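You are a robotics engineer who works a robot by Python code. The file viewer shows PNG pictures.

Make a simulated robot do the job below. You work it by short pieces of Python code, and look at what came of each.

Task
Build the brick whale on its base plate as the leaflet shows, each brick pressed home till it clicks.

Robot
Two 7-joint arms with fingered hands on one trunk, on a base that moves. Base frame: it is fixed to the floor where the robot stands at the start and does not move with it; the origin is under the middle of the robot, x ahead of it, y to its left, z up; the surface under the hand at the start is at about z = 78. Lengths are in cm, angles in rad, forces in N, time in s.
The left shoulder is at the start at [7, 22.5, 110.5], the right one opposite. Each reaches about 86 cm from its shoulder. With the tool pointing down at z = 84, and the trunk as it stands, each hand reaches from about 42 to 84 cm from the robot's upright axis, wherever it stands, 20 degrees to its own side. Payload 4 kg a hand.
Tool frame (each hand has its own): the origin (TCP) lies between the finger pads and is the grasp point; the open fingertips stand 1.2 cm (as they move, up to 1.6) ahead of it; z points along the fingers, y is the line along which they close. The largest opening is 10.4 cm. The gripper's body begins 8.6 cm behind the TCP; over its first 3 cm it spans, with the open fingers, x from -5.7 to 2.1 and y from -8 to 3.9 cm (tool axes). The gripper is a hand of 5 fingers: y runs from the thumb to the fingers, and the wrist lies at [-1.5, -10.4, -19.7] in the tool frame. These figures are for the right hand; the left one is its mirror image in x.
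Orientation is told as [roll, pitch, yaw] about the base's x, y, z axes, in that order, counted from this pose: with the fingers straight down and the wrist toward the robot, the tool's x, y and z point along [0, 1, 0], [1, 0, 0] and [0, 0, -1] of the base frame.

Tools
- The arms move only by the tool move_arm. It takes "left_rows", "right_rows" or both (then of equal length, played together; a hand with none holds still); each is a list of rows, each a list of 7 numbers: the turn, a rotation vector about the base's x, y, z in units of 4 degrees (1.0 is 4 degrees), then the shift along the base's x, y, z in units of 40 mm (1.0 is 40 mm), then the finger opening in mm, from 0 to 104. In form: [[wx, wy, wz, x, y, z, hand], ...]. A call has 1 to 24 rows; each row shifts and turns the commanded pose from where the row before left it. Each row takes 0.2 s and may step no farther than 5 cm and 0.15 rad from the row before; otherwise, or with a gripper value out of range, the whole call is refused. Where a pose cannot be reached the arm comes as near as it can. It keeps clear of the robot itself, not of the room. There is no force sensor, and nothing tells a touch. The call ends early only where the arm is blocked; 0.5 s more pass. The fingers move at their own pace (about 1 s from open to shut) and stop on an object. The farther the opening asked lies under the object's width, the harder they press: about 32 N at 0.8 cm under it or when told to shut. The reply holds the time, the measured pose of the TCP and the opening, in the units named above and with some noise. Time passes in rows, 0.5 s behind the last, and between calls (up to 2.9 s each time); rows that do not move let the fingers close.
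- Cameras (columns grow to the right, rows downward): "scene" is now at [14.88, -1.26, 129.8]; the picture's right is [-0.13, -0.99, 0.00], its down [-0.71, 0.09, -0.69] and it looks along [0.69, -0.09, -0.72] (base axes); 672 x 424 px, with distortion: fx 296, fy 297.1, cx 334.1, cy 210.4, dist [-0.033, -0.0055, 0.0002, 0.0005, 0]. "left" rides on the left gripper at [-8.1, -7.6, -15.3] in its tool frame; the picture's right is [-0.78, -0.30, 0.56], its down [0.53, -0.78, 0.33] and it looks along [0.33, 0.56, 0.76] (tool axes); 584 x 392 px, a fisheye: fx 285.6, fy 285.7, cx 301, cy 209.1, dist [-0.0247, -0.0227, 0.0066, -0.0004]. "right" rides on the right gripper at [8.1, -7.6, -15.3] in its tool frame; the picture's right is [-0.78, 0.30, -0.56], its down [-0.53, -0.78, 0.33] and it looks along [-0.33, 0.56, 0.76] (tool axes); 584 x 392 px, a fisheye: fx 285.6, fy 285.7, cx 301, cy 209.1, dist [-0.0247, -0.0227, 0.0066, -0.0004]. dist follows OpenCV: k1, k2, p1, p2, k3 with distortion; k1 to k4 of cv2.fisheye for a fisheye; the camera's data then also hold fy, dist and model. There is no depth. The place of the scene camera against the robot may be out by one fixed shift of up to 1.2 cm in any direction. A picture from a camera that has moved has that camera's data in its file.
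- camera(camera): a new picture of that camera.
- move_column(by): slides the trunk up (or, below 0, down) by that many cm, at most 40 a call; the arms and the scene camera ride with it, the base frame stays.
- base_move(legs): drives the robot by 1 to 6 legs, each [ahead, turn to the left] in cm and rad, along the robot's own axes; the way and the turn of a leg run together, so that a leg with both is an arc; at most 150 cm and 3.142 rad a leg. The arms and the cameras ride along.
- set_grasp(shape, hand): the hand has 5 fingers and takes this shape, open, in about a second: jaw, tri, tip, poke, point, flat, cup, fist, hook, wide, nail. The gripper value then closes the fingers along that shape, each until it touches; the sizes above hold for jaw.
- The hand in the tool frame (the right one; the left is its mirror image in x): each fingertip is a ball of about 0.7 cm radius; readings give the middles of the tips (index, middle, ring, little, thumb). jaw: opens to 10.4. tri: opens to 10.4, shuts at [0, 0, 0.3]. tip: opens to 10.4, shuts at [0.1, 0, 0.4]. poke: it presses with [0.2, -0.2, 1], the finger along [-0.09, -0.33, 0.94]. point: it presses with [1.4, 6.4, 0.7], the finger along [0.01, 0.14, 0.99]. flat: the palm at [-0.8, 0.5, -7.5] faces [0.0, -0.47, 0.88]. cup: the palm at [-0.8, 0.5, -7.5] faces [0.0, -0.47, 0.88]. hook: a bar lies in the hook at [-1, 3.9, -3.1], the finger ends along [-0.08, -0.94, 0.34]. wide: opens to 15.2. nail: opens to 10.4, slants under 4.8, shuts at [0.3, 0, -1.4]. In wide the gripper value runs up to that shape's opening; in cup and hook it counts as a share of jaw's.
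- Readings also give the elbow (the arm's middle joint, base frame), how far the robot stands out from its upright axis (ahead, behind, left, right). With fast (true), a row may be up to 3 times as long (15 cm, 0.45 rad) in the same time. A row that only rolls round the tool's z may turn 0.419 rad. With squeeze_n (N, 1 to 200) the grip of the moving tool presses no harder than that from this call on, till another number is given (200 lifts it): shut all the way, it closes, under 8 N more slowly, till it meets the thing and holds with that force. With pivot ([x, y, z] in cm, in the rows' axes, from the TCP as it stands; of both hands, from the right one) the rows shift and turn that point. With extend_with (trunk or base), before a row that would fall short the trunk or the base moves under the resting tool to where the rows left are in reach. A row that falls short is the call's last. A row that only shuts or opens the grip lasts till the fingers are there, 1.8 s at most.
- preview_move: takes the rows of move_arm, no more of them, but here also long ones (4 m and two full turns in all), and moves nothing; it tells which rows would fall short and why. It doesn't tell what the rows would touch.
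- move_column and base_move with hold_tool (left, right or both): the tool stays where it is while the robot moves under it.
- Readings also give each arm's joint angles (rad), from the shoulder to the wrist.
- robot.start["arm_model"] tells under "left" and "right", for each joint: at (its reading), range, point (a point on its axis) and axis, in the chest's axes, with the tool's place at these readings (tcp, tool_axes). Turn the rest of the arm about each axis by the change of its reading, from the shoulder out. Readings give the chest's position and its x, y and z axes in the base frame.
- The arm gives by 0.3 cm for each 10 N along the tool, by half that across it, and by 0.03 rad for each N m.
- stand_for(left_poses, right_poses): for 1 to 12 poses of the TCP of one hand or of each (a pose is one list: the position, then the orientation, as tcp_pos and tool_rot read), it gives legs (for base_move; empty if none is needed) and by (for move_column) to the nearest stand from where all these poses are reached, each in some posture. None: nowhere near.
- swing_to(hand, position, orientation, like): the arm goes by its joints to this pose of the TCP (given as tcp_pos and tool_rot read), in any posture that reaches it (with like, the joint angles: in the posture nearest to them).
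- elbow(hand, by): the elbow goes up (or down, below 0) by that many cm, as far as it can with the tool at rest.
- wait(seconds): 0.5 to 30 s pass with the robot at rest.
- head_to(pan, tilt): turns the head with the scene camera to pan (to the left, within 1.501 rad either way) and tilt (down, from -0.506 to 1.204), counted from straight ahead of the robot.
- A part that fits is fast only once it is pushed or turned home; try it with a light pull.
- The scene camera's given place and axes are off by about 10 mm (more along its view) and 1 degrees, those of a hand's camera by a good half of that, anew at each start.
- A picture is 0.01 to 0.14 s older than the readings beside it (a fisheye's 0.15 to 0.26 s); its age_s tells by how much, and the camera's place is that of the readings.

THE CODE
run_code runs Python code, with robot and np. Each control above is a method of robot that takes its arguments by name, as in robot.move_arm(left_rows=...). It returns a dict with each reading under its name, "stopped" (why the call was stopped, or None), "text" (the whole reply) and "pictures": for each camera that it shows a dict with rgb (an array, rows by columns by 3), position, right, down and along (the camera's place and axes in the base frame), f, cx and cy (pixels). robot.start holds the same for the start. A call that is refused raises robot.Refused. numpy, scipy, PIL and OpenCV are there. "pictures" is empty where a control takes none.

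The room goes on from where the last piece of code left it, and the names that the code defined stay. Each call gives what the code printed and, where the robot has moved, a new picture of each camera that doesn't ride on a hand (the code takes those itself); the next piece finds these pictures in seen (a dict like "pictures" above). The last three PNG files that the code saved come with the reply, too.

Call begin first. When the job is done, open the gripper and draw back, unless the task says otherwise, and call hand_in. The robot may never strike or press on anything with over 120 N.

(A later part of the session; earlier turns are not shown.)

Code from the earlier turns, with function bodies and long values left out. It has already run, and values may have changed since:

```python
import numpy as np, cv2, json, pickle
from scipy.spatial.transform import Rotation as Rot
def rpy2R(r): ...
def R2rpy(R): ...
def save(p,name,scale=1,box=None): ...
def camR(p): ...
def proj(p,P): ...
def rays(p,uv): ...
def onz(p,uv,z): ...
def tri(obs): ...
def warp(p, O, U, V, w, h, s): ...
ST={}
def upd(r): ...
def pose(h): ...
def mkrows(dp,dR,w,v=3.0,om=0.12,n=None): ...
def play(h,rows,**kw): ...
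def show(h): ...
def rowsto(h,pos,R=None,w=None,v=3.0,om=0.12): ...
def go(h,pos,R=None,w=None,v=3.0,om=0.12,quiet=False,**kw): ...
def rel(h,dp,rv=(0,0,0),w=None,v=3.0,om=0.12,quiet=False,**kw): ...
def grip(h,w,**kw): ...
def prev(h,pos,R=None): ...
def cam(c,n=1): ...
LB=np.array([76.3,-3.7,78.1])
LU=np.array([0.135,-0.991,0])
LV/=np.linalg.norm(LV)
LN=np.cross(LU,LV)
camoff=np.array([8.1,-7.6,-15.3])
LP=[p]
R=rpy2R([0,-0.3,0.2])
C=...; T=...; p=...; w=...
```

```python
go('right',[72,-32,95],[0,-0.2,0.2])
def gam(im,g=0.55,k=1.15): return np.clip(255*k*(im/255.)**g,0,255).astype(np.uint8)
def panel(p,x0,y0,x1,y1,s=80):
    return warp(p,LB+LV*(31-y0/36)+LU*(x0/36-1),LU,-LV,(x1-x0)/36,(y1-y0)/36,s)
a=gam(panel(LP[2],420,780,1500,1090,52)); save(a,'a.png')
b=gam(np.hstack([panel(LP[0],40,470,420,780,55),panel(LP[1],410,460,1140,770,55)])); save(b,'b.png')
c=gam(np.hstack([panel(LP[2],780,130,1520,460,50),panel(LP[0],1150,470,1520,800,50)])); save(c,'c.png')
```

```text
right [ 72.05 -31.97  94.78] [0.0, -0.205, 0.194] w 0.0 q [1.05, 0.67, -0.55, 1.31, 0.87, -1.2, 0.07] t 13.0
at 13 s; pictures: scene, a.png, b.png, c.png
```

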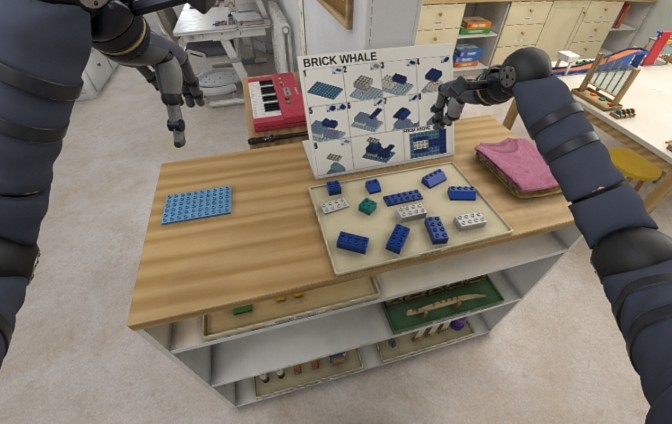

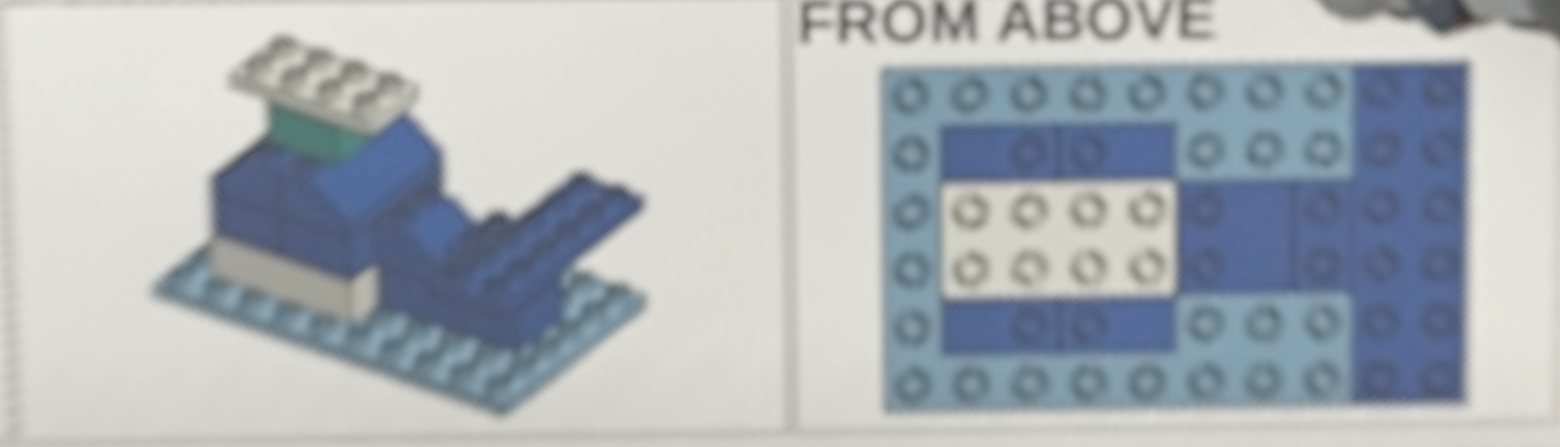

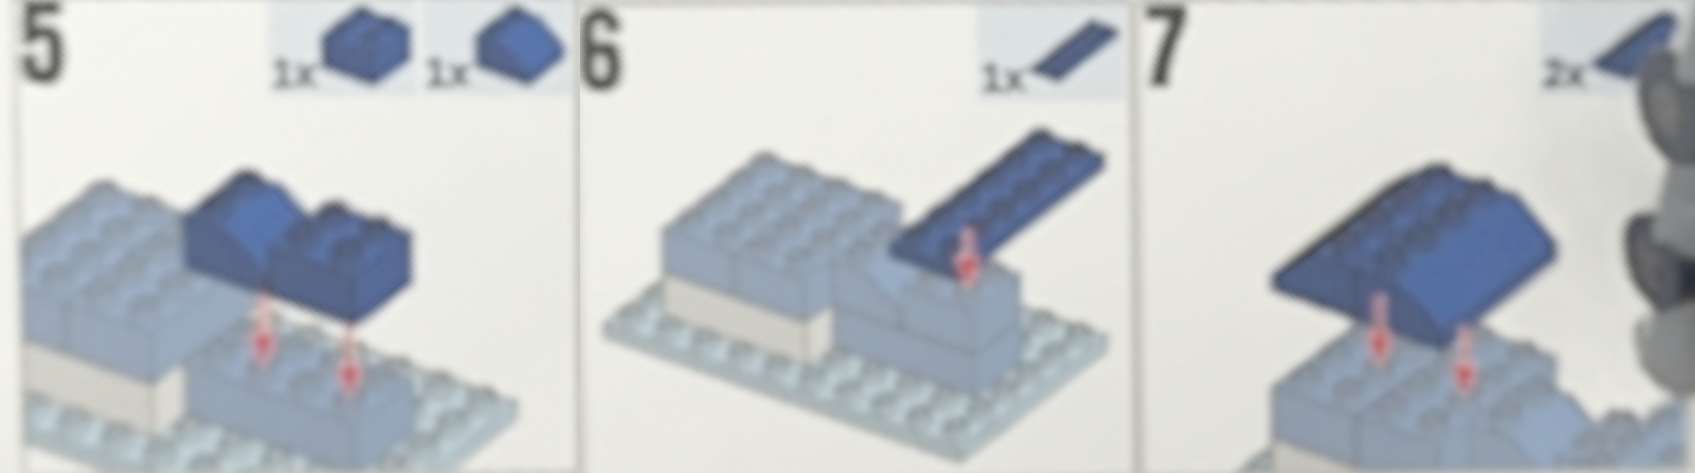

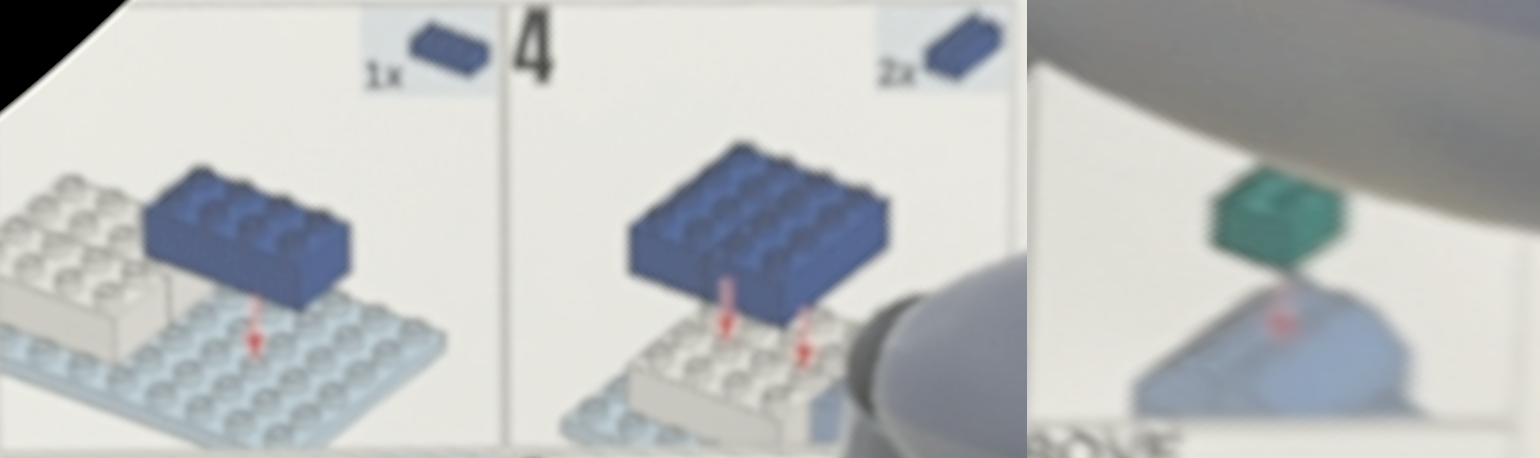

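```python
go('right',[56,-27,103],[0,0,0.1])
upd(robot.head_to(pan=0,tilt=1.2))
p=cam('scene'); save(p,'a.png',2)
p2=cam('right',3); save(p2,'b.png',2.5)
print(ST['stands out'])
import os; print(os.cpu_count())
import scipy; print(scipy.__version__, cv2.__version__)
try:
    import numba; print('numba')
except Exception as e: print(e)
```

```text
right [ 55.77 -26.89 103.19] [-0.001, 0.003, 0.098] w 0.0 q [1.14, 0.81, -0.55, 1.88, 1.0, -1.79, 0.55] t 14.9
[65.9, 27.0, 43.1, 53.7]
2
1.16.1 4.12.0
No module named 'numba'
at 16 s; pictures: scene, a.png, b.png
```

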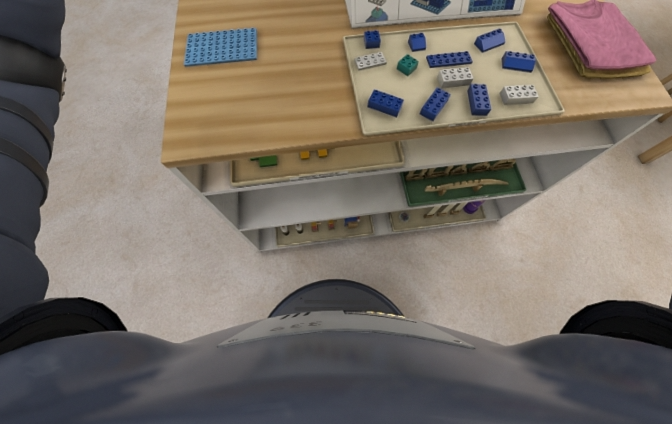

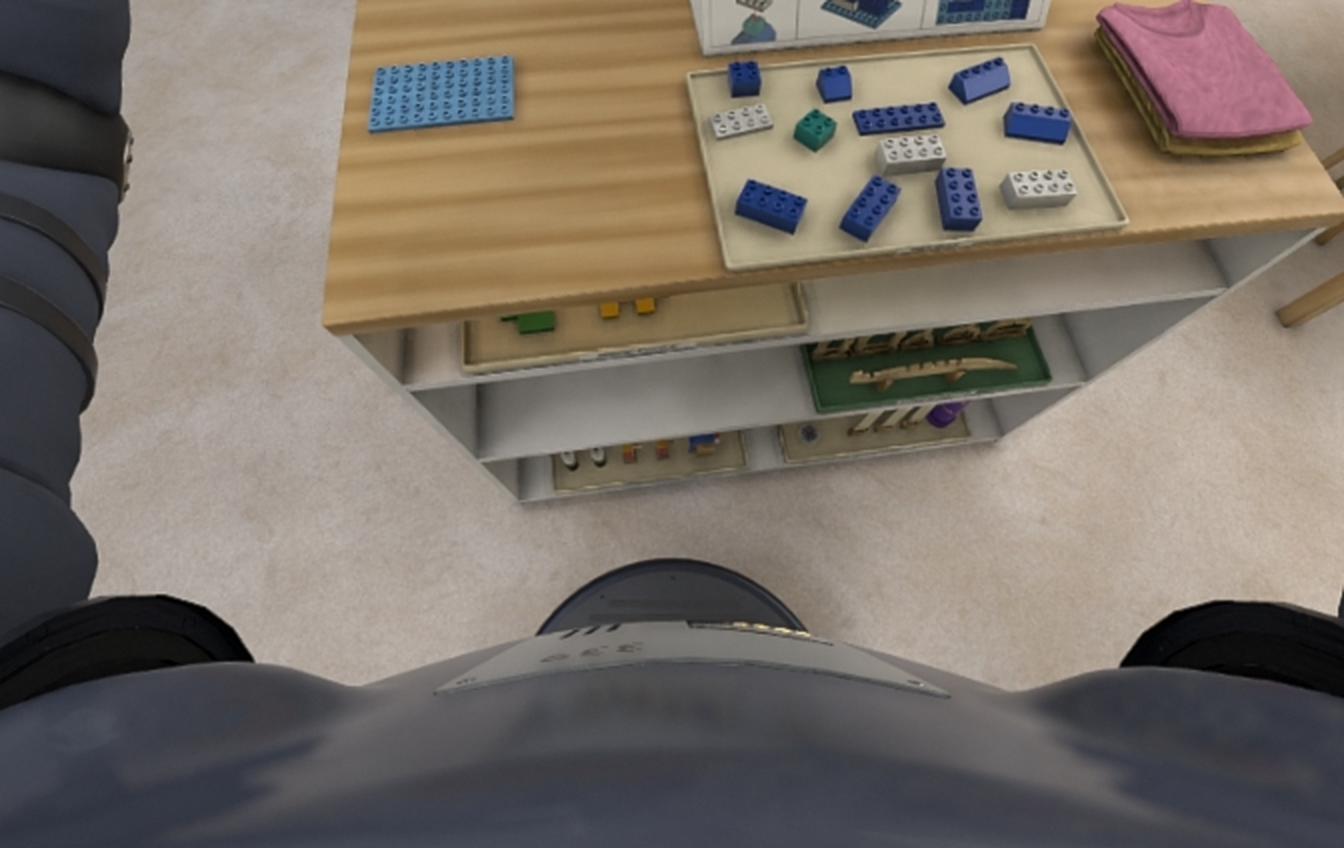

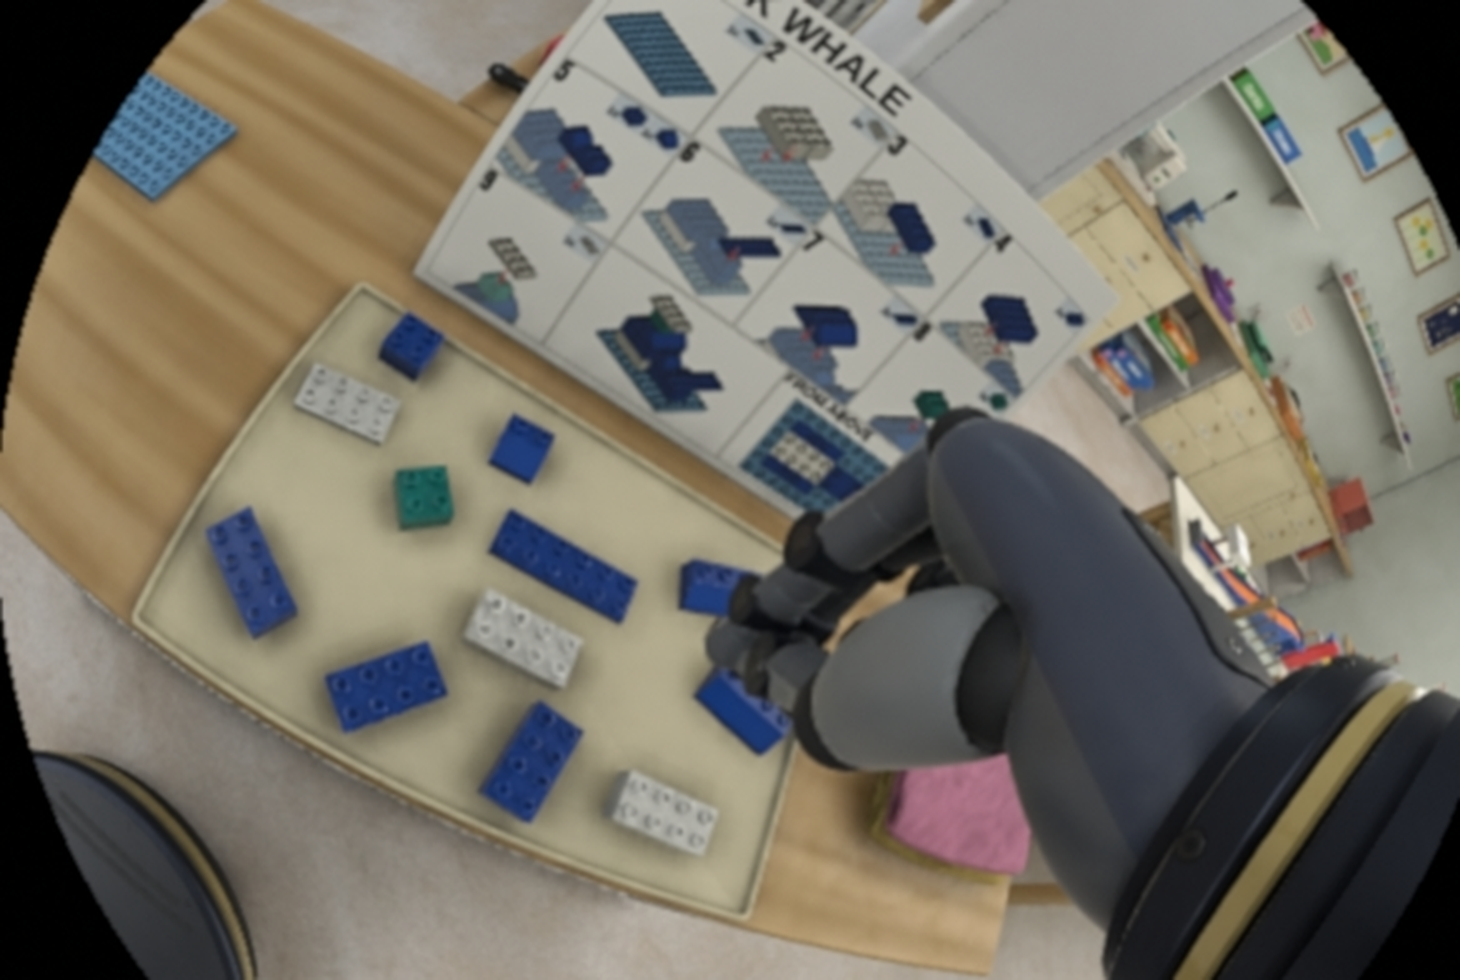

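```python
h3=r'''
def topview(p,x0,x1,y0,y1,z,s=30,grid=5):
    # image up = +x, image right = -y
    im=warp(p,[x1,y1,z],[0,-1,0],[-1,0,0],y1-y0,x1-x0,s).copy()
    if grid:
        for x in np.arange(np.ceil(x0/grid)*grid,x1,grid):
            v=int((x1-x)*s); cv2.line(im,(0,v),(12,v),(255,0,0),1); cv2.putText(im,'%g'%x,(14,v+4),0,0.45,(255,0,0),1)
            for y in np.arange(np.ceil(y0/grid)*grid,y1,grid):
                cv2.drawMarker(im,(int((y1-y)*s),v),(255,0,0),cv2.MARKER_CROSS,7,1)
        for y in np.arange(np.ceil(y0/grid)*grid,y1,grid):
            u=int((y1-y)*s); cv2.putText(im,'%g'%y,(u-10,14),0,0.45,(255,0,0),1)
    return im
def gam(im,g=0.55,k=1.15): return np.clip(255*k*(im/255.)**g,0,255).astype(np.uint8)
AM=robot.start['arm_model']
def _rot(a,t):
    K=np.array([[0,-a[2],a[1]],[a[2],0,-a[0]],[-a[1],a[0],0]]); return np.eye(3)+np.sin(t)*K+(1-np.cos(t))*K@K
def fk(h,q):
    m=AM[h]; R=np.eye(3); t=np.zeros(3); pts=[];axs=[]
    for i in range(7):
        a=np.array(m['axis'][i]);a=a/np.linalg.norm(a);p=np.array(m['point'][i])
        pts.append(R@p+t);axs.append(R@a)
        Ri=_rot(a,q[i]-m['at'][i]); t=t+R@(p-Ri@p); R=R@Ri
    return R@np.array(m['tcp'])+t, R@np.array(m['tool_axes']).T, np.array(pts), np.array(axs)
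def ik(h,P,R,q0,it=80):
    rg=np.array(AM[h]['range']); q=np.array(q0,float); mid=rg.mean(1); hw=(rg[:,1]-rg[:,0])/2
    for k in range(it):
        p,Rc,pts,axs=fk(h,q)
        e=np.r_[(P-p)/30,Rot.from_matrix(R@Rc.T).as_rotvec()]
        J=np.vstack([np.cross(axs,p-pts).T/30,axs.T])
        Ji=J.T@np.linalg.inv(J@J.T+1e-3*np.eye(6))
        g=-((q-mid)/hw)**5*0.15*(k<it-10)
        dq=Ji@e+(np.eye(7)-Ji@J)@g
        dq*=min(1,0.3/(np.abs(dq).max()+1e-9)); q=np.clip(q+dq,rg[:,0],rg[:,1])
    p,Rc,pts,axs=fk(h,q)
    err=np.linalg.norm(P-p)+30*np.linalg.norm(Rot.from_matrix(R@Rc.T).as_rotvec())
    return q,err,np.minimum(q-rg[:,0],rg[:,1]-q).min(),pts
'''
open('h3.py','w').write(h3); exec(h3)
save(topview(p,42,84,-50,0,80,30),'a.png')
save(topview(p2,42,84,-50,0,80,30),'b.png')
q=ST['right_joint angles']; print(fk('right',q)[0]+ST['chest position'],ST['right_tcp_pos'])
def test(h,base,P,yaw,zc=110.5):
    Rb=Rot.from_euler('z',base[2]).as_matrix()
    Pc=Rb.T@(np.array(P)-[base[0],base[1],zc]); Rc=Rb.T@rpy2R([0,0,yaw])
    q,err,mg,pts=ik(h,Pc,Rc,AM[h]['at'],50)
    return q,err,mg,Rb@pts[3]+[base[0],base[1],zc]
for base in[(12,6,0.25),(12,12,0.135)]:
  for P in[(70.6,25.8,81),(55,-12,80),(70,-36,80)]:
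    print(base,P)
    for yaw in[-1.45,-0.8,0.11,0.8,1.68,2.4]:
        q,err,mg,el=test('right',base,P,yaw); print('  ',yaw,q,round(err,2),round(mg,2),el)
```

```text
[ 55.92 -26.82 103.25] [55.93, -26.71, 103.05]
(12, 6, 0.25) (70.6, 25.8, 81)
   -1.45 [ 1.26 -0.4  -0.75  0.33  0.11 -2.01  2.3 ] 10.14 0.0 [ 48.9    6.62 102.68]
   -0.8 [ 1.22 -0.27 -1.23  0.79  0.42 -1.88  1.92] 0.0 0.12 [ 50.37   3.54 100.26]
   0.11 [ 1.11  0.06 -1.22  1.34  0.42 -1.54  1.24] 0.0 0.46 [53.29 -6.77 96.34]
   0.8 [ 1.04  0.18 -1.08  1.39  0.69 -1.22  0.47] 0.0 0.59 [ 53.28 -11.14  94.81]
   1.68 [ 1.13  0.12 -1.01  1.01  1.36 -1.23 -0.76] 0.0 0.52 [54.23 -8.77 97.43]
   2.4 [ 1.4  -0.29 -0.93  0.03  1.49 -1.61 -1.86] 1.45 0.0 [ 51.64   4.1  106.42]
(12, 6, 0.25) (55, -12, 80)
   -1.45 [ 1.39  0.89 -1.76  2.21  1.23 -2.01  3.  ] 2.22 0.0 [ 51.61 -32.22 106.11]
   -0.8 [ 1.06  1.04 -1.48  2.43  0.69 -2.01  2.34] 0.43 0.0 [ 46.88 -36.57 101.65]
   0.11 [-0.06  1.2  -0.33  2.51  0.46 -1.39  1.15] 1.24 0.0 [ 32.97 -43.31  97.73]
   0.8 [-0.36  1.07  0.16  2.38  1.02 -1.1   0.09] 0.0 0.13 [ 28.   -43.17  95.25]
   1.68 [ 0.06  1.18 -0.18  2.08  1.69 -1.26 -0.95] 0.0 0.44 [ 34.46 -42.8   97.66]
   2.4 [ 0.67  1.14 -0.79  1.88  1.87 -1.58 -1.54] 0.0 0.42 [ 41.75 -39.92  99.49]
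(12, 6, 0.25) (70, -36, 80)
   -1.45 [ 0.53  1.16 -0.57  1.68  0.62 -1.87  1.91] 0.0 0.14 [ 40.06 -40.84  99.16]
   -0.8 [ 0.01  1.25 -0.09  1.85  0.61 -1.44  1.38] 0.0 0.57 [ 34.07 -43.88 100.02]
   0.11 [-0.24  1.03  0.42  1.74  1.02 -1.14  0.08] 0.0 0.78 [ 29.44 -42.39  94.23]
   0.8 [-0.05  1.13  0.27  1.43  1.57 -1.25 -0.84] 0.0 0.76 [ 32.93 -42.86  96.7 ]
   1.68 [ 0.73  1.15 -0.55  0.93  1.82 -1.7  -1.78] 0.0 0.3 [ 42.18 -40.2  100.91]
   2.4 [ 1.19  1.   -1.2   0.64  1.79 -1.97 -2.49] 0.0 0.04 [ 48.62 -35.55 104.07]
(12, 12, 0.135) (70.6, 25.8, 81)
   -1.45 [ 1.42 -0.4  -0.96  0.03  0.34 -1.78  2.19] 19.94 0.0 [ 49.3    8.9  107.07]
   -0.8 [ 1.2  -0.22 -1.27  0.95  0.45 -1.9   1.9 ] 0.0 0.1 [50.25  3.62 99.38]
   0.11 [ 1.09  0.08 -1.23  1.41  0.44 -1.52  1.18] 0.0 0.48 [51.43 -6.2  95.89]
   0.8 [ 1.03  0.19 -1.09  1.43  0.75 -1.2   0.38] 0.0 0.59 [ 50.9  -10.03  94.57]
   1.68 [ 1.14  0.11 -1.03  1.02  1.42 -1.26 -0.84] 0.0 0.51 [52.26 -7.11 97.51]
   2.4 [ 1.4  -0.32 -0.98  0.03  1.52 -1.65 -1.93] 1.19 0.0 [ 50.64   6.54 106.37]
(12, 12, 0.135) (55, -12, 80)
   -1.45 [ 1.38  0.93 -1.73  2.19  1.12 -2.    2.86] 0.0 0.0 [ 46.03 -31.58 106.11]
   -0.8 [ 0.73  1.06 -1.09  2.39  0.53 -1.98  2.  ] 0.0 0.03 [ 38.05 -35.36  97.97]
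   0.11 [-0.13  1.2  -0.18  2.44  0.58 -1.25  0.94] 0.0 0.07 [ 26.38 -39.61  97.94]
   0.8 [-0.27  1.12  0.11  2.26  1.19 -1.07 -0.11] 0.0 0.26 [ 24.12 -39.07  96.18]
   1.68 [ 0.25  1.16 -0.33  1.94  1.75 -1.35 -1.11] 0.0 0.57 [ 31.18 -38.38  97.66]
   2.4 [ 0.83  1.1  -0.95  1.76  1.9  -1.65 -1.69] 0.0 0.35 [ 38.52 -36.12 100.41]
(12, 12, 0.135) (70, -36, 80)
   -1.45 [ 0.62  1.   -0.52  1.51  0.46 -1.82  1.67] 0.0 0.19 [ 37.69 -34.78  96.42]
   -0.8 [ 0.29  1.14 -0.26  1.67  0.58 -1.4   1.16] 0.0 0.61 [ 31.85 -38.06  97.43]
   0.11 [ 0.07  1.13  0.09  1.53  1.16 -1.05 -0.06] 0.0 0.96 [ 28.86 -38.59  96.71]
   0.8 [ 0.41  1.1  -0.12  1.16  1.59 -1.32 -1.02] 0.0 0.69 [ 33.66 -37.37  97.43]
   1.68 [ 1.15  0.88 -0.73  0.38  1.56 -1.84 -2.08] 0.0 0.16 [ 45.72 -31.02 102.84]
   2.4 [ 1.38  0.66 -0.91  0.03  1.17 -2.   -2.88] 3.18 0.0 [ 50.96 -24.69 106.5 ]
at 16 s; pictures: a.png, b.png
```

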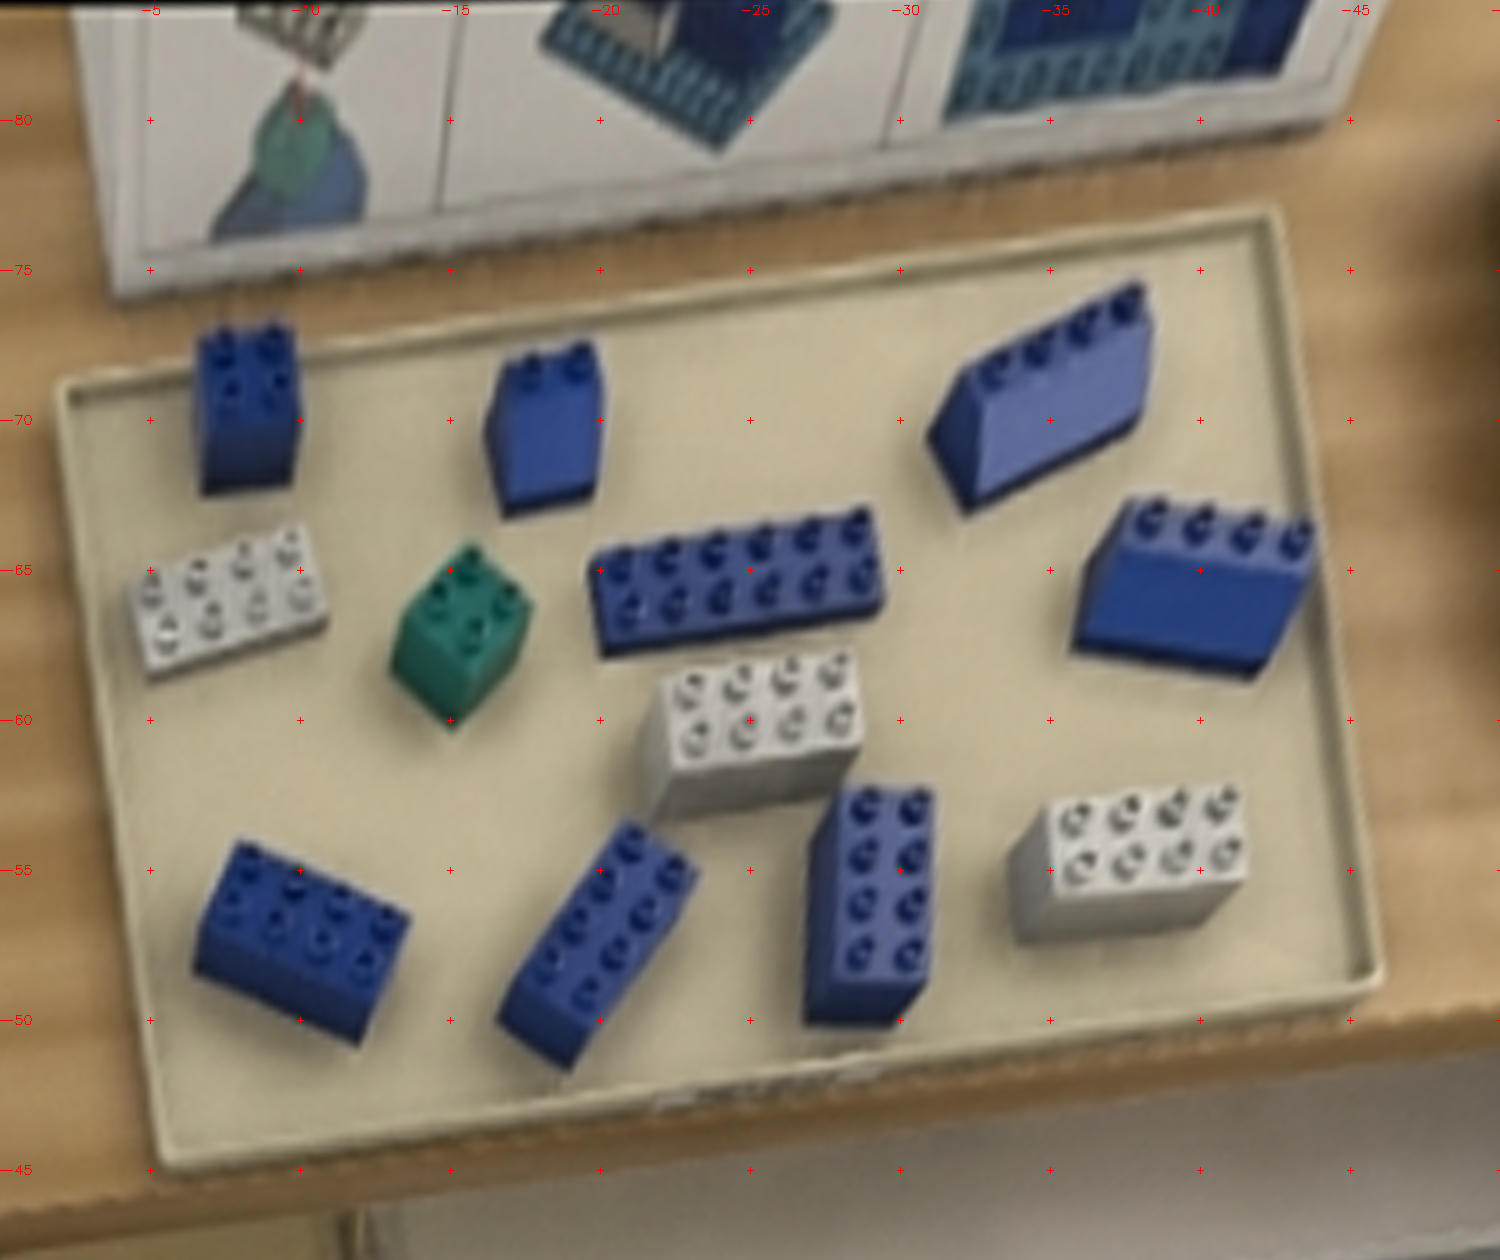

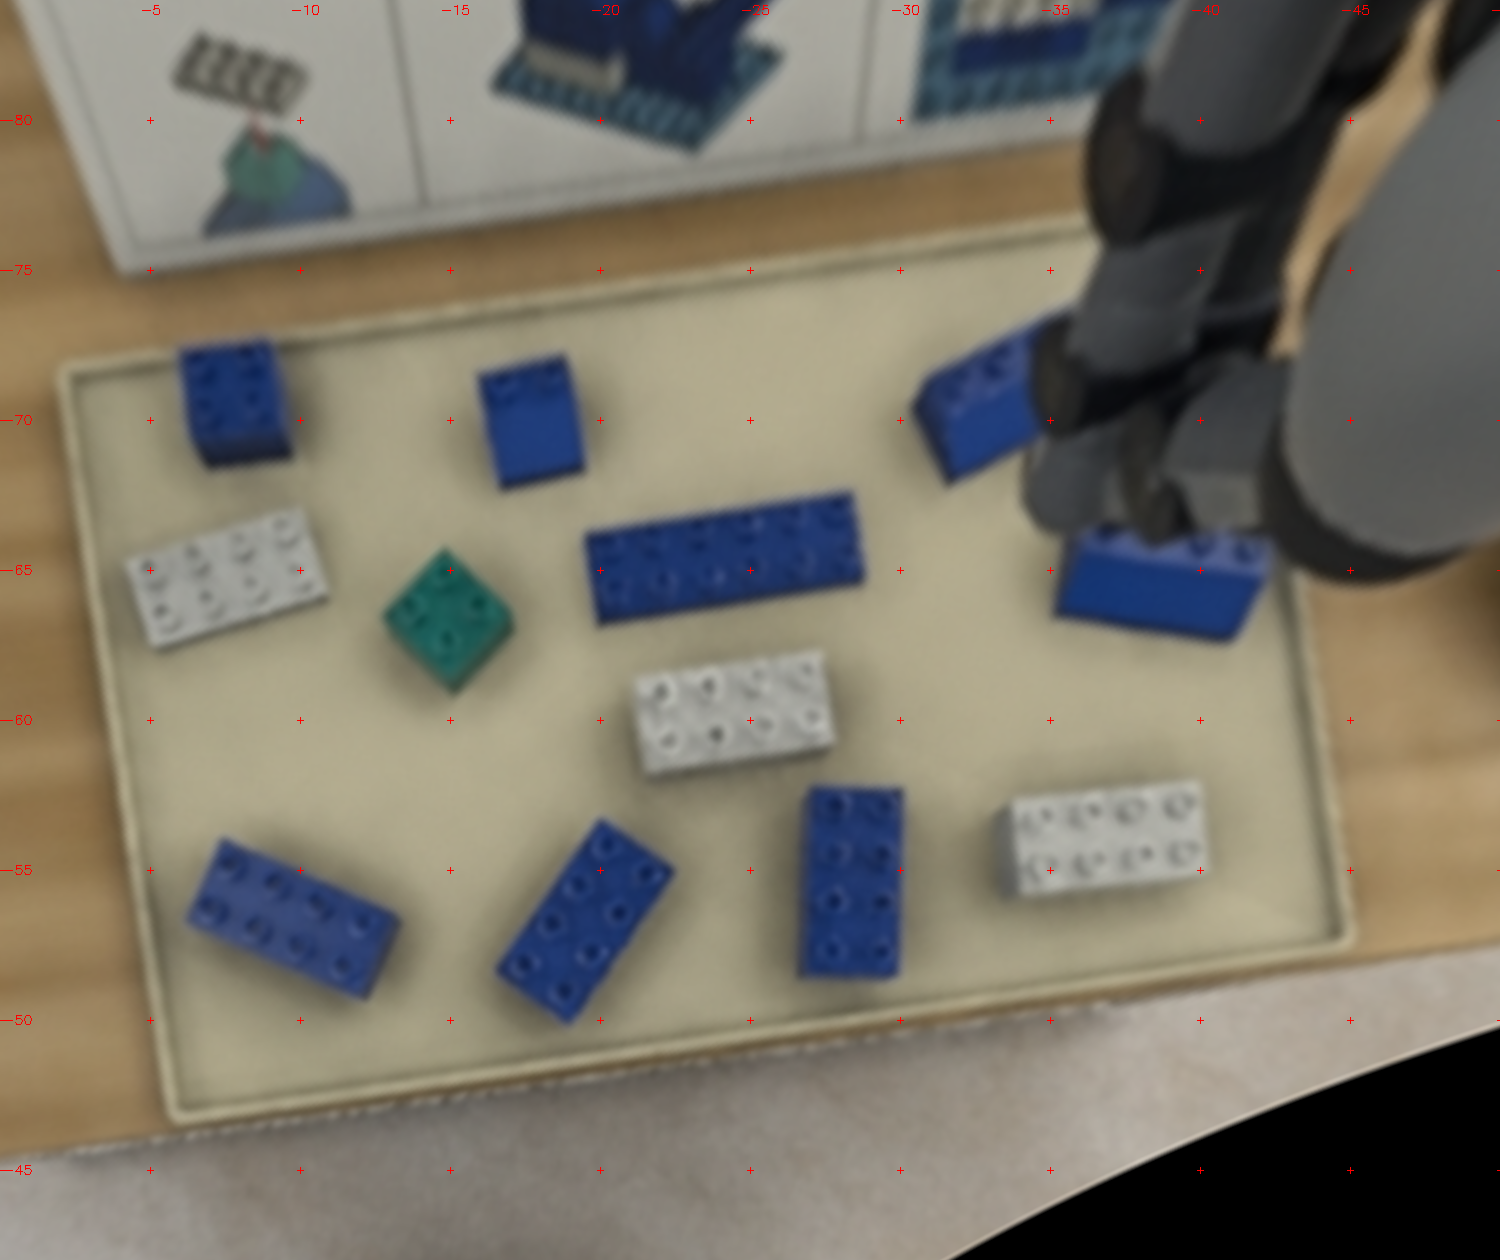

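```python
r=upd(robot.base_move(legs=[[0,0.785],[15.5,0],[0,-0.65]])); print(r['text'])
r=upd(robot.head_to(pan=0.0,tilt=0.85))
```

```text
clock: 21.6
left_tcp_pos: [66.37, 35.53, 107.52]
left_tool_rot: [-0.001, 0.003, 0.141]
left_width: 10.37
left_shape: jaw
left_fingertips: [[-0.55, 5.82, 0.31], [1.1, 5.97, 0.34], [2.75, 5.94, -0.01], [4.33, 5.68, -1.96], [-0.04, -5.97, 0.21]]
left_joint angles: [1.307, 0.435, -0.62, 1.74, 0.764, -2.007, 0.709]
left_elbow: [42.69, 51.34, 104.33]
right_tcp_pos: [70.07, -7.51, 103.12]
right_tool_rot: [-0.003, 0.004, 0.24]
right_width: 0.0
right_shape: jaw
right_fingertips: [[0.62, 0.12, 0.43], [-0.73, 0.27, 0.35], [-2.65, 0.37, -0.03], [-4.29, 0.58, -1.33], [0.01, 0.22, 0.02]]
right_joint angles: [1.134, 0.805, -0.55, 1.874, 1.004, -1.791, 0.55]
right_elbow: [46.08, -29.89, 102.11]
trunk travel left (down, up): [-60.1, 33.9]
robot x, y, heading: [10.32, 11.3, 0.14]
stands out: [65.9, 27.0, 43.1, 53.6]
chest position: [11.08, 11.24, 110.57]
chest axes: [[0.9901, 0.14, -0.0003], [-0.14, 0.9901, -0.0005], [0.0002, 0.0006, 1.0]]
head pan, tilt: [0.002, 1.199]
at 23 s; pictures: scene
```

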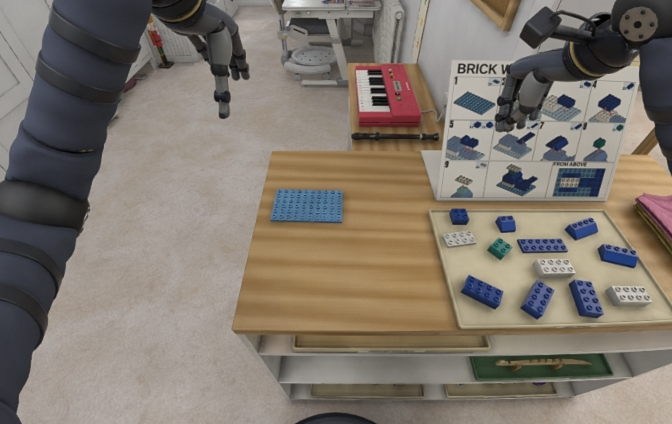

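```python
h4=r'''
NOM={'right':dict(t=np.array([8.1,-7.6,-15.3]),R=np.array([[-0.78,0.30,-0.56],[-0.53,-0.78,0.33],[-0.33,0.56,0.76]]).T),
     'left':dict(t=np.array([-8.1,-7.6,-15.3]),R=np.array([[-0.78,-0.30,0.56],[0.53,-0.78,0.33],[0.33,0.56,0.76]]).T)}
for _h in NOM:
    _u,_s,_v=np.linalg.svd(NOM[_h]['R']); NOM[_h]['R']=_u@_v
INTR=dict(f=285.6,fy=285.7,cx=301.,cy=209.1,dist=np.array([-0.0247,-0.0227,0.0066,-0.0004]),model='fisheye')
def vcam(h,T,R):
    Rc=R@NOM[h]['R']; return dict(INTR,position=np.asarray(T)+R@NOM[h]['t'],right=Rc[:,0],down=Rc[:,1],along=Rc[:,2])
def viewpose(h,X,d,uv,rpy):
    R=rpy2R(rpy); c=vcam(h,np.zeros(3),R); r=rays(c,uv)[0]
    return np.asarray(X)-d*r-c['position'],R
'''
open('h4.py','w').write(h4); exec(h4)
print(repr(p2['dist'].tolist()), p2['position'].tolist(), p2['right'].tolist())
for i in range(4):
    upd(robot.wait(seconds=0.5)); print(ST['right_tcp_pos'],ST['right_tool_rot'],ST['left_tcp_pos'],ST['left_tool_rot'])
for i in range(4):
    c=robot.camera(camera='right')['pictures']['right']; print(c['position'].tolist(),c['along'].tolist())
upd(robot.set_grasp(shape='poke',hand='left')); print(ST['left_fingertips'],ST['left_width'])
grip('left',0); print(ST['left_fingertips'],ST['left_width'])
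PC=np.array([70.3,25.9,78.8])
T,R=viewpose('left',PC,24,(400,200),[0,0,0]); print(T)
prev('left',T,R)
```

```text
[-0.0247, -0.0227, 0.0066, -0.0004] [47.46, -19.49, 118.36] [0.37410000000000004, -0.7428, 0.5554]
[70.08, -7.56, 103.12] [-0.002, 0.004, 0.24] [66.38, 35.4, 107.52] [-0.001, 0.001, 0.141]
[70.08, -7.56, 103.12] [-0.002, 0.004, 0.24] [66.38, 35.41, 107.52] [-0.001, 0.001, 0.141]
[70.08, -7.56, 103.12] [-0.002, 0.004, 0.24] [66.38, 35.41, 107.52] [-0.001, 0.001, 0.141]
[70.08, -7.56, 103.12] [-0.002, 0.004, 0.24] [66.38, 35.41, 107.52] [-0.001, 0.001, 0.141]
[60.64, -1.48, 118.45] [0.6172, -0.1922, -0.763]
[60.64, -1.48, 118.45] [0.6172, -0.1922, -0.763]
[60.64, -1.48, 118.45] [0.6172, -0.1922, -0.763]
[60.64, -1.48, 118.45] [0.6172, -0.1922, -0.763]
[[-0.07, 0.63, 0.51], [0.94, -0.32, -4.58], [2.46, -0.71, -5.02], [3.88, -0.95, -5.56], [-1.18, 0.11, -3.88]] 0.0
left [ 66.38  35.41 107.52] [-0.001, 0.001, 0.141] w 0.0 q [1.31, 0.44, -0.62, 1.74, 0.76, -2.01, 0.71] t 26.9
[[-0.19, 0.09, 0.36], [0.95, -0.28, -4.72], [2.46, -0.74, -5.6], [3.75, -0.82, -6.07], [-0.67, -0.33, -4.09]] 0.0
[67.21 33.24 84.97]
every row is in reach
left fingertips at the last pose, as now bent (base frame): [[67.3, 33.1, 84.7], [66.9, 34.2, 89.7], [66.5, 35.8, 90.6], [66.4, 37.0, 91.1], [66.9, 32.7, 89.1]]
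at 27 s; pictures: scene
```

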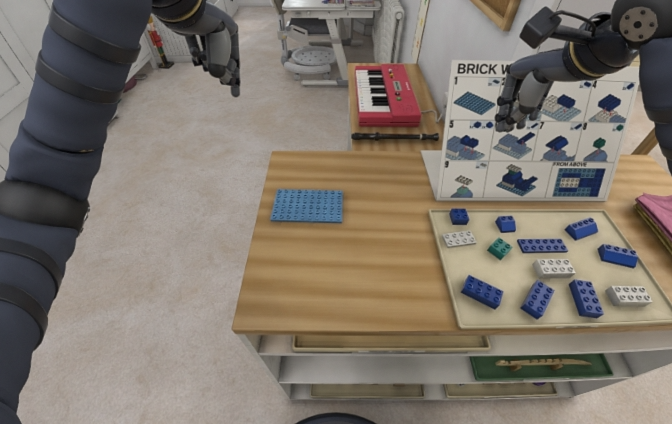

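```python
go('left',T,R)
upd(robot.wait(seconds=0.5)); show('left')
p=cam('left',3); CAL={'left':[p],'right':[]}
save(p,'a.png',2.5); save(topview(p,62,79,14,38,78.9,60),'b.png')
```

```text
left [67.38 33.39 84.91] [0.004, -0.001, 0.002] w 0.0 q [0.94, 0.6, -0.92, 1.82, 0.65, -1.46, 0.77] t 29.0
left [67.25 33.33 84.88] [0.004, -0.001, 0.002] w 0.0 q [0.94, 0.61, -0.92, 1.82, 0.65, -1.46, 0.77] t 29.5
at 29 s; pictures: scene, a.png, b.png
```

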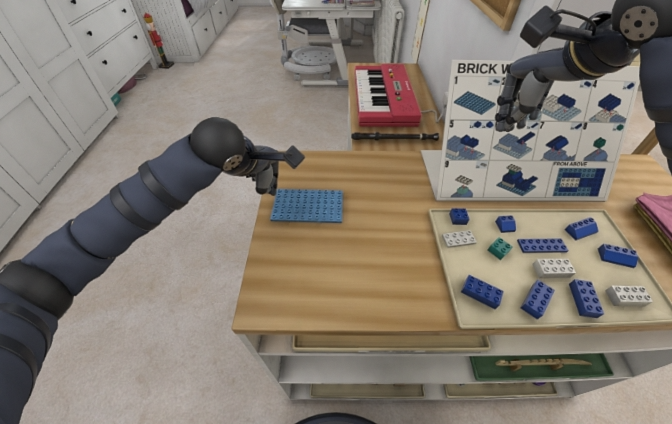

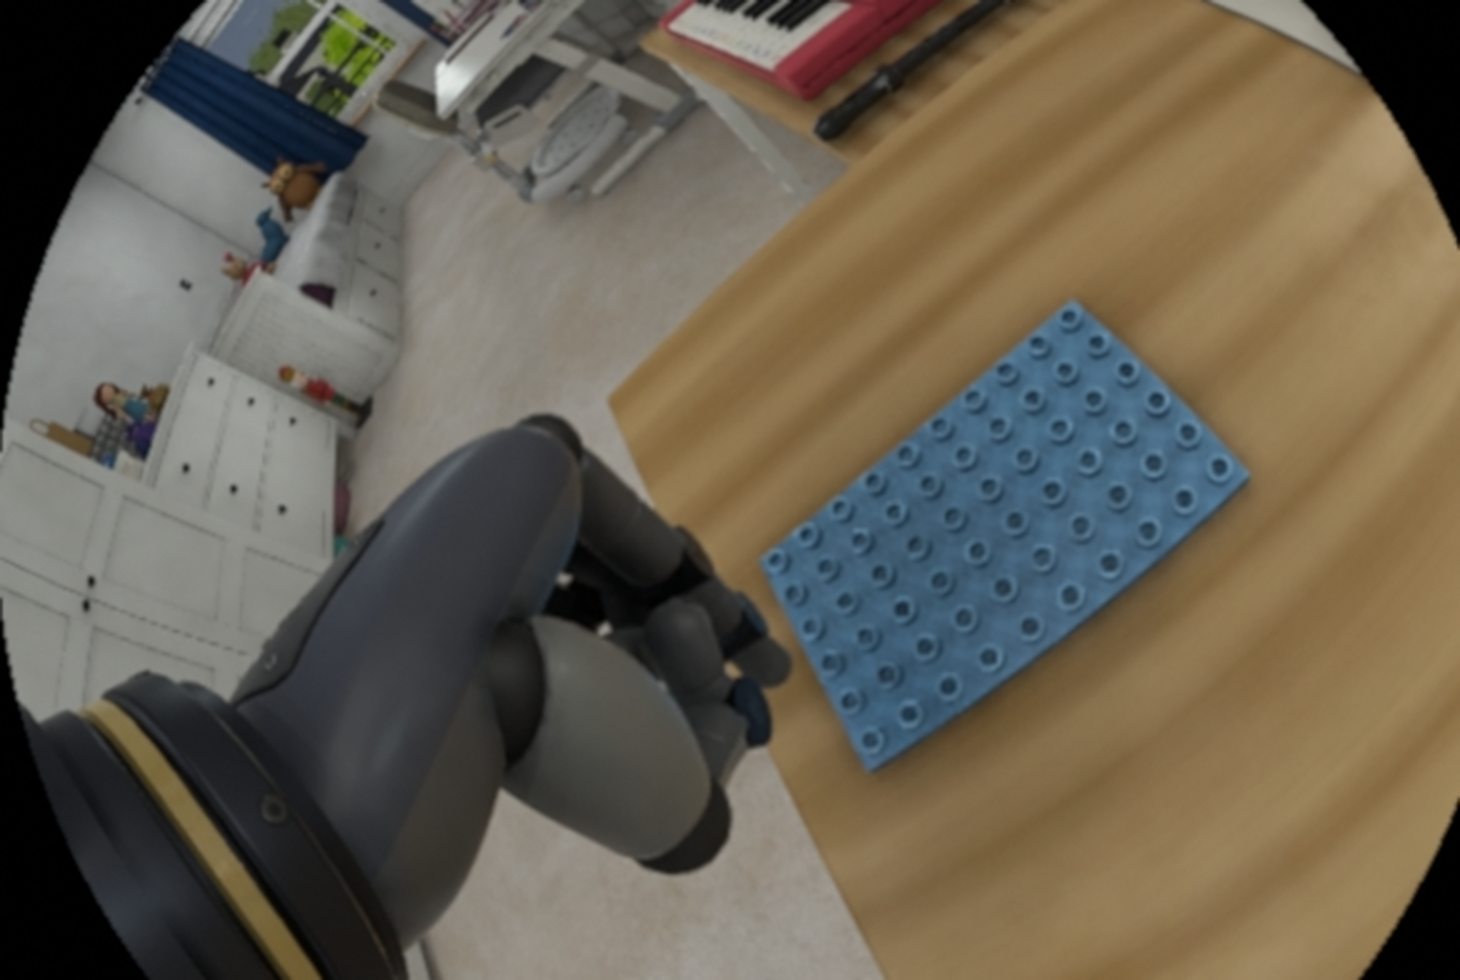

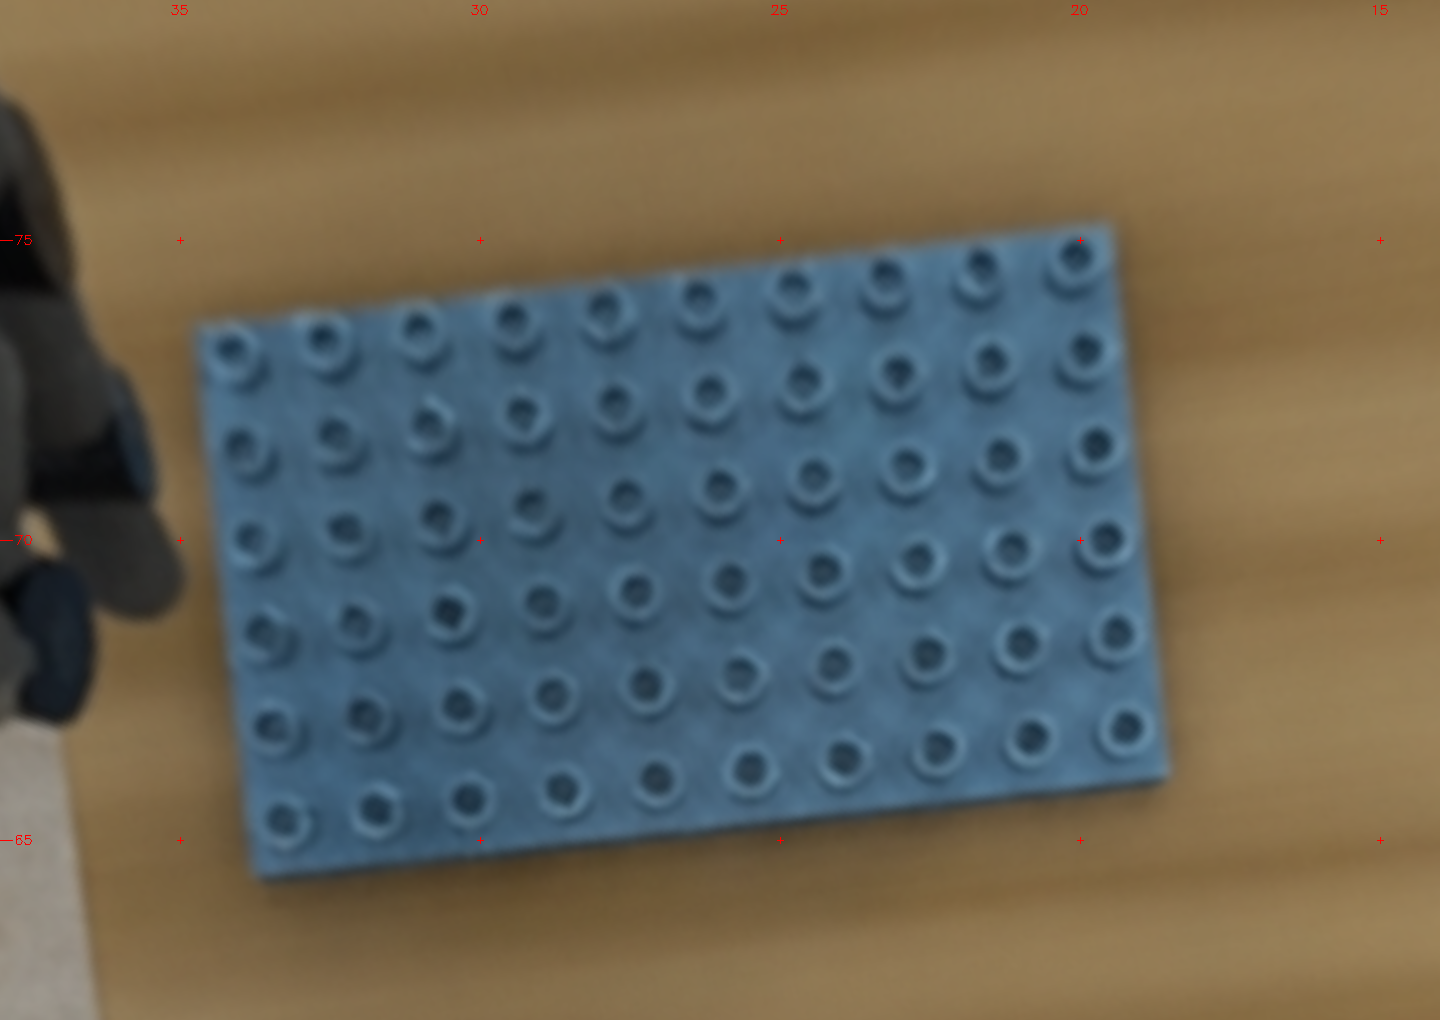

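```python
def settle(t=1.0): upd(robot.wait(seconds=t))
def okmove(h,T,R):
    rows=rowsto(h,T,R,None,4.5,0.14)
    if len(rows)>24: rows=rowsto(h,T,R,None,10,0.3)
    t=robot.preview_move(**{h+'_rows':rows})['text']
    ok='every row is in reach' in t
    if not ok: print('NOT OK',T,t[:300])
    return ok
views=[(26,(330,110),[0,0.25,-0.3]),(25,(460,250),[0,0,-0.7]),(25,(400,180),[0,0,-1.4]),(27,(420,230),[-0.4,0,-0.8]),(27,(420,200),[0,-0.35,-0.3]),(24,(400,200),[0,0,0.6]),(32,(380,160),[0.1,0.1,0.1])]
for d,uv,rpy in views:
    T,R=viewpose('left',PC,d,uv,rpy); print(T)
    if T[2]<83.5 or not okmove('left',T,R): print('skip'); continue
    go('left',T,R,quiet=True); settle(); show('left')
    CAL['left'].append(cam('left',3))
def sheet(ims,name,cols=3,scale=1):
    ims=[i['rgb'] if isinstance(i,dict) else i for i in ims]
    H=max(i.shape[0] for i in ims);W=max(i.shape[1] for i in ims); rows=-(-len(ims)//cols)
    S=np.zeros((rows*H,cols*W,3),np.uint8)
    for k,i in enumerate(ims): S[k//cols*H:k//cols*H+i.shape[0],k%cols*W:k%cols*W+i.shape[1]]=i
    save(S,name,scale)
sheet(CAL['left'],'a.png')
```

```text
[61.57 35.66 83.43]
skip
[78.48 31.61 87.94]
left [78.36 31.49 88.26] [-0.002, -0.001, -0.701] w 0.0 q [1.2, 0.36, -0.88, 1.08, 1.2, -1.24, -0.33] t 32.2
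[77.62 32.05 85.2 ]
left [77.65 32.   84.99] [-0.004, -0.002, -1.394] w 0.0 q [1.34, 0.14, -0.83, 0.41, 1.47, -1.49, -1.38] t 34.7
[77.11 34.36 85.29]
left [77.04 34.53 85.31] [-0.4, -0.001, -0.804] w 0.0 q [1.31, 0.21, -0.74, 0.39, 1.49, -1.45, -0.79] t 37.4
[66.73 36.28 86.34]
left [66.78 36.15 86.18] [0.003, -0.343, -0.301] w 0.0 q [0.67, 0.82, -0.71, 1.97, 0.69, -0.94, 0.44] t 40.3
[63.6  30.22 84.97]
left [63.7  30.16 85.22] [0.0, -0.005, 0.6] w 0.0 q [0.81, 0.31, -0.82, 1.88, 0.18, -1.99, 1.19] t 43.4
[60.03 31.46 91.37]
left [59.79 31.59 91.03] [0.099, 0.1, 0.097] w 0.0 q [0.98, 0.5, -0.81, 2.03, 0.66, -1.95, 0.87] t 45.8
at 46 s; pictures: scene, a.png
```

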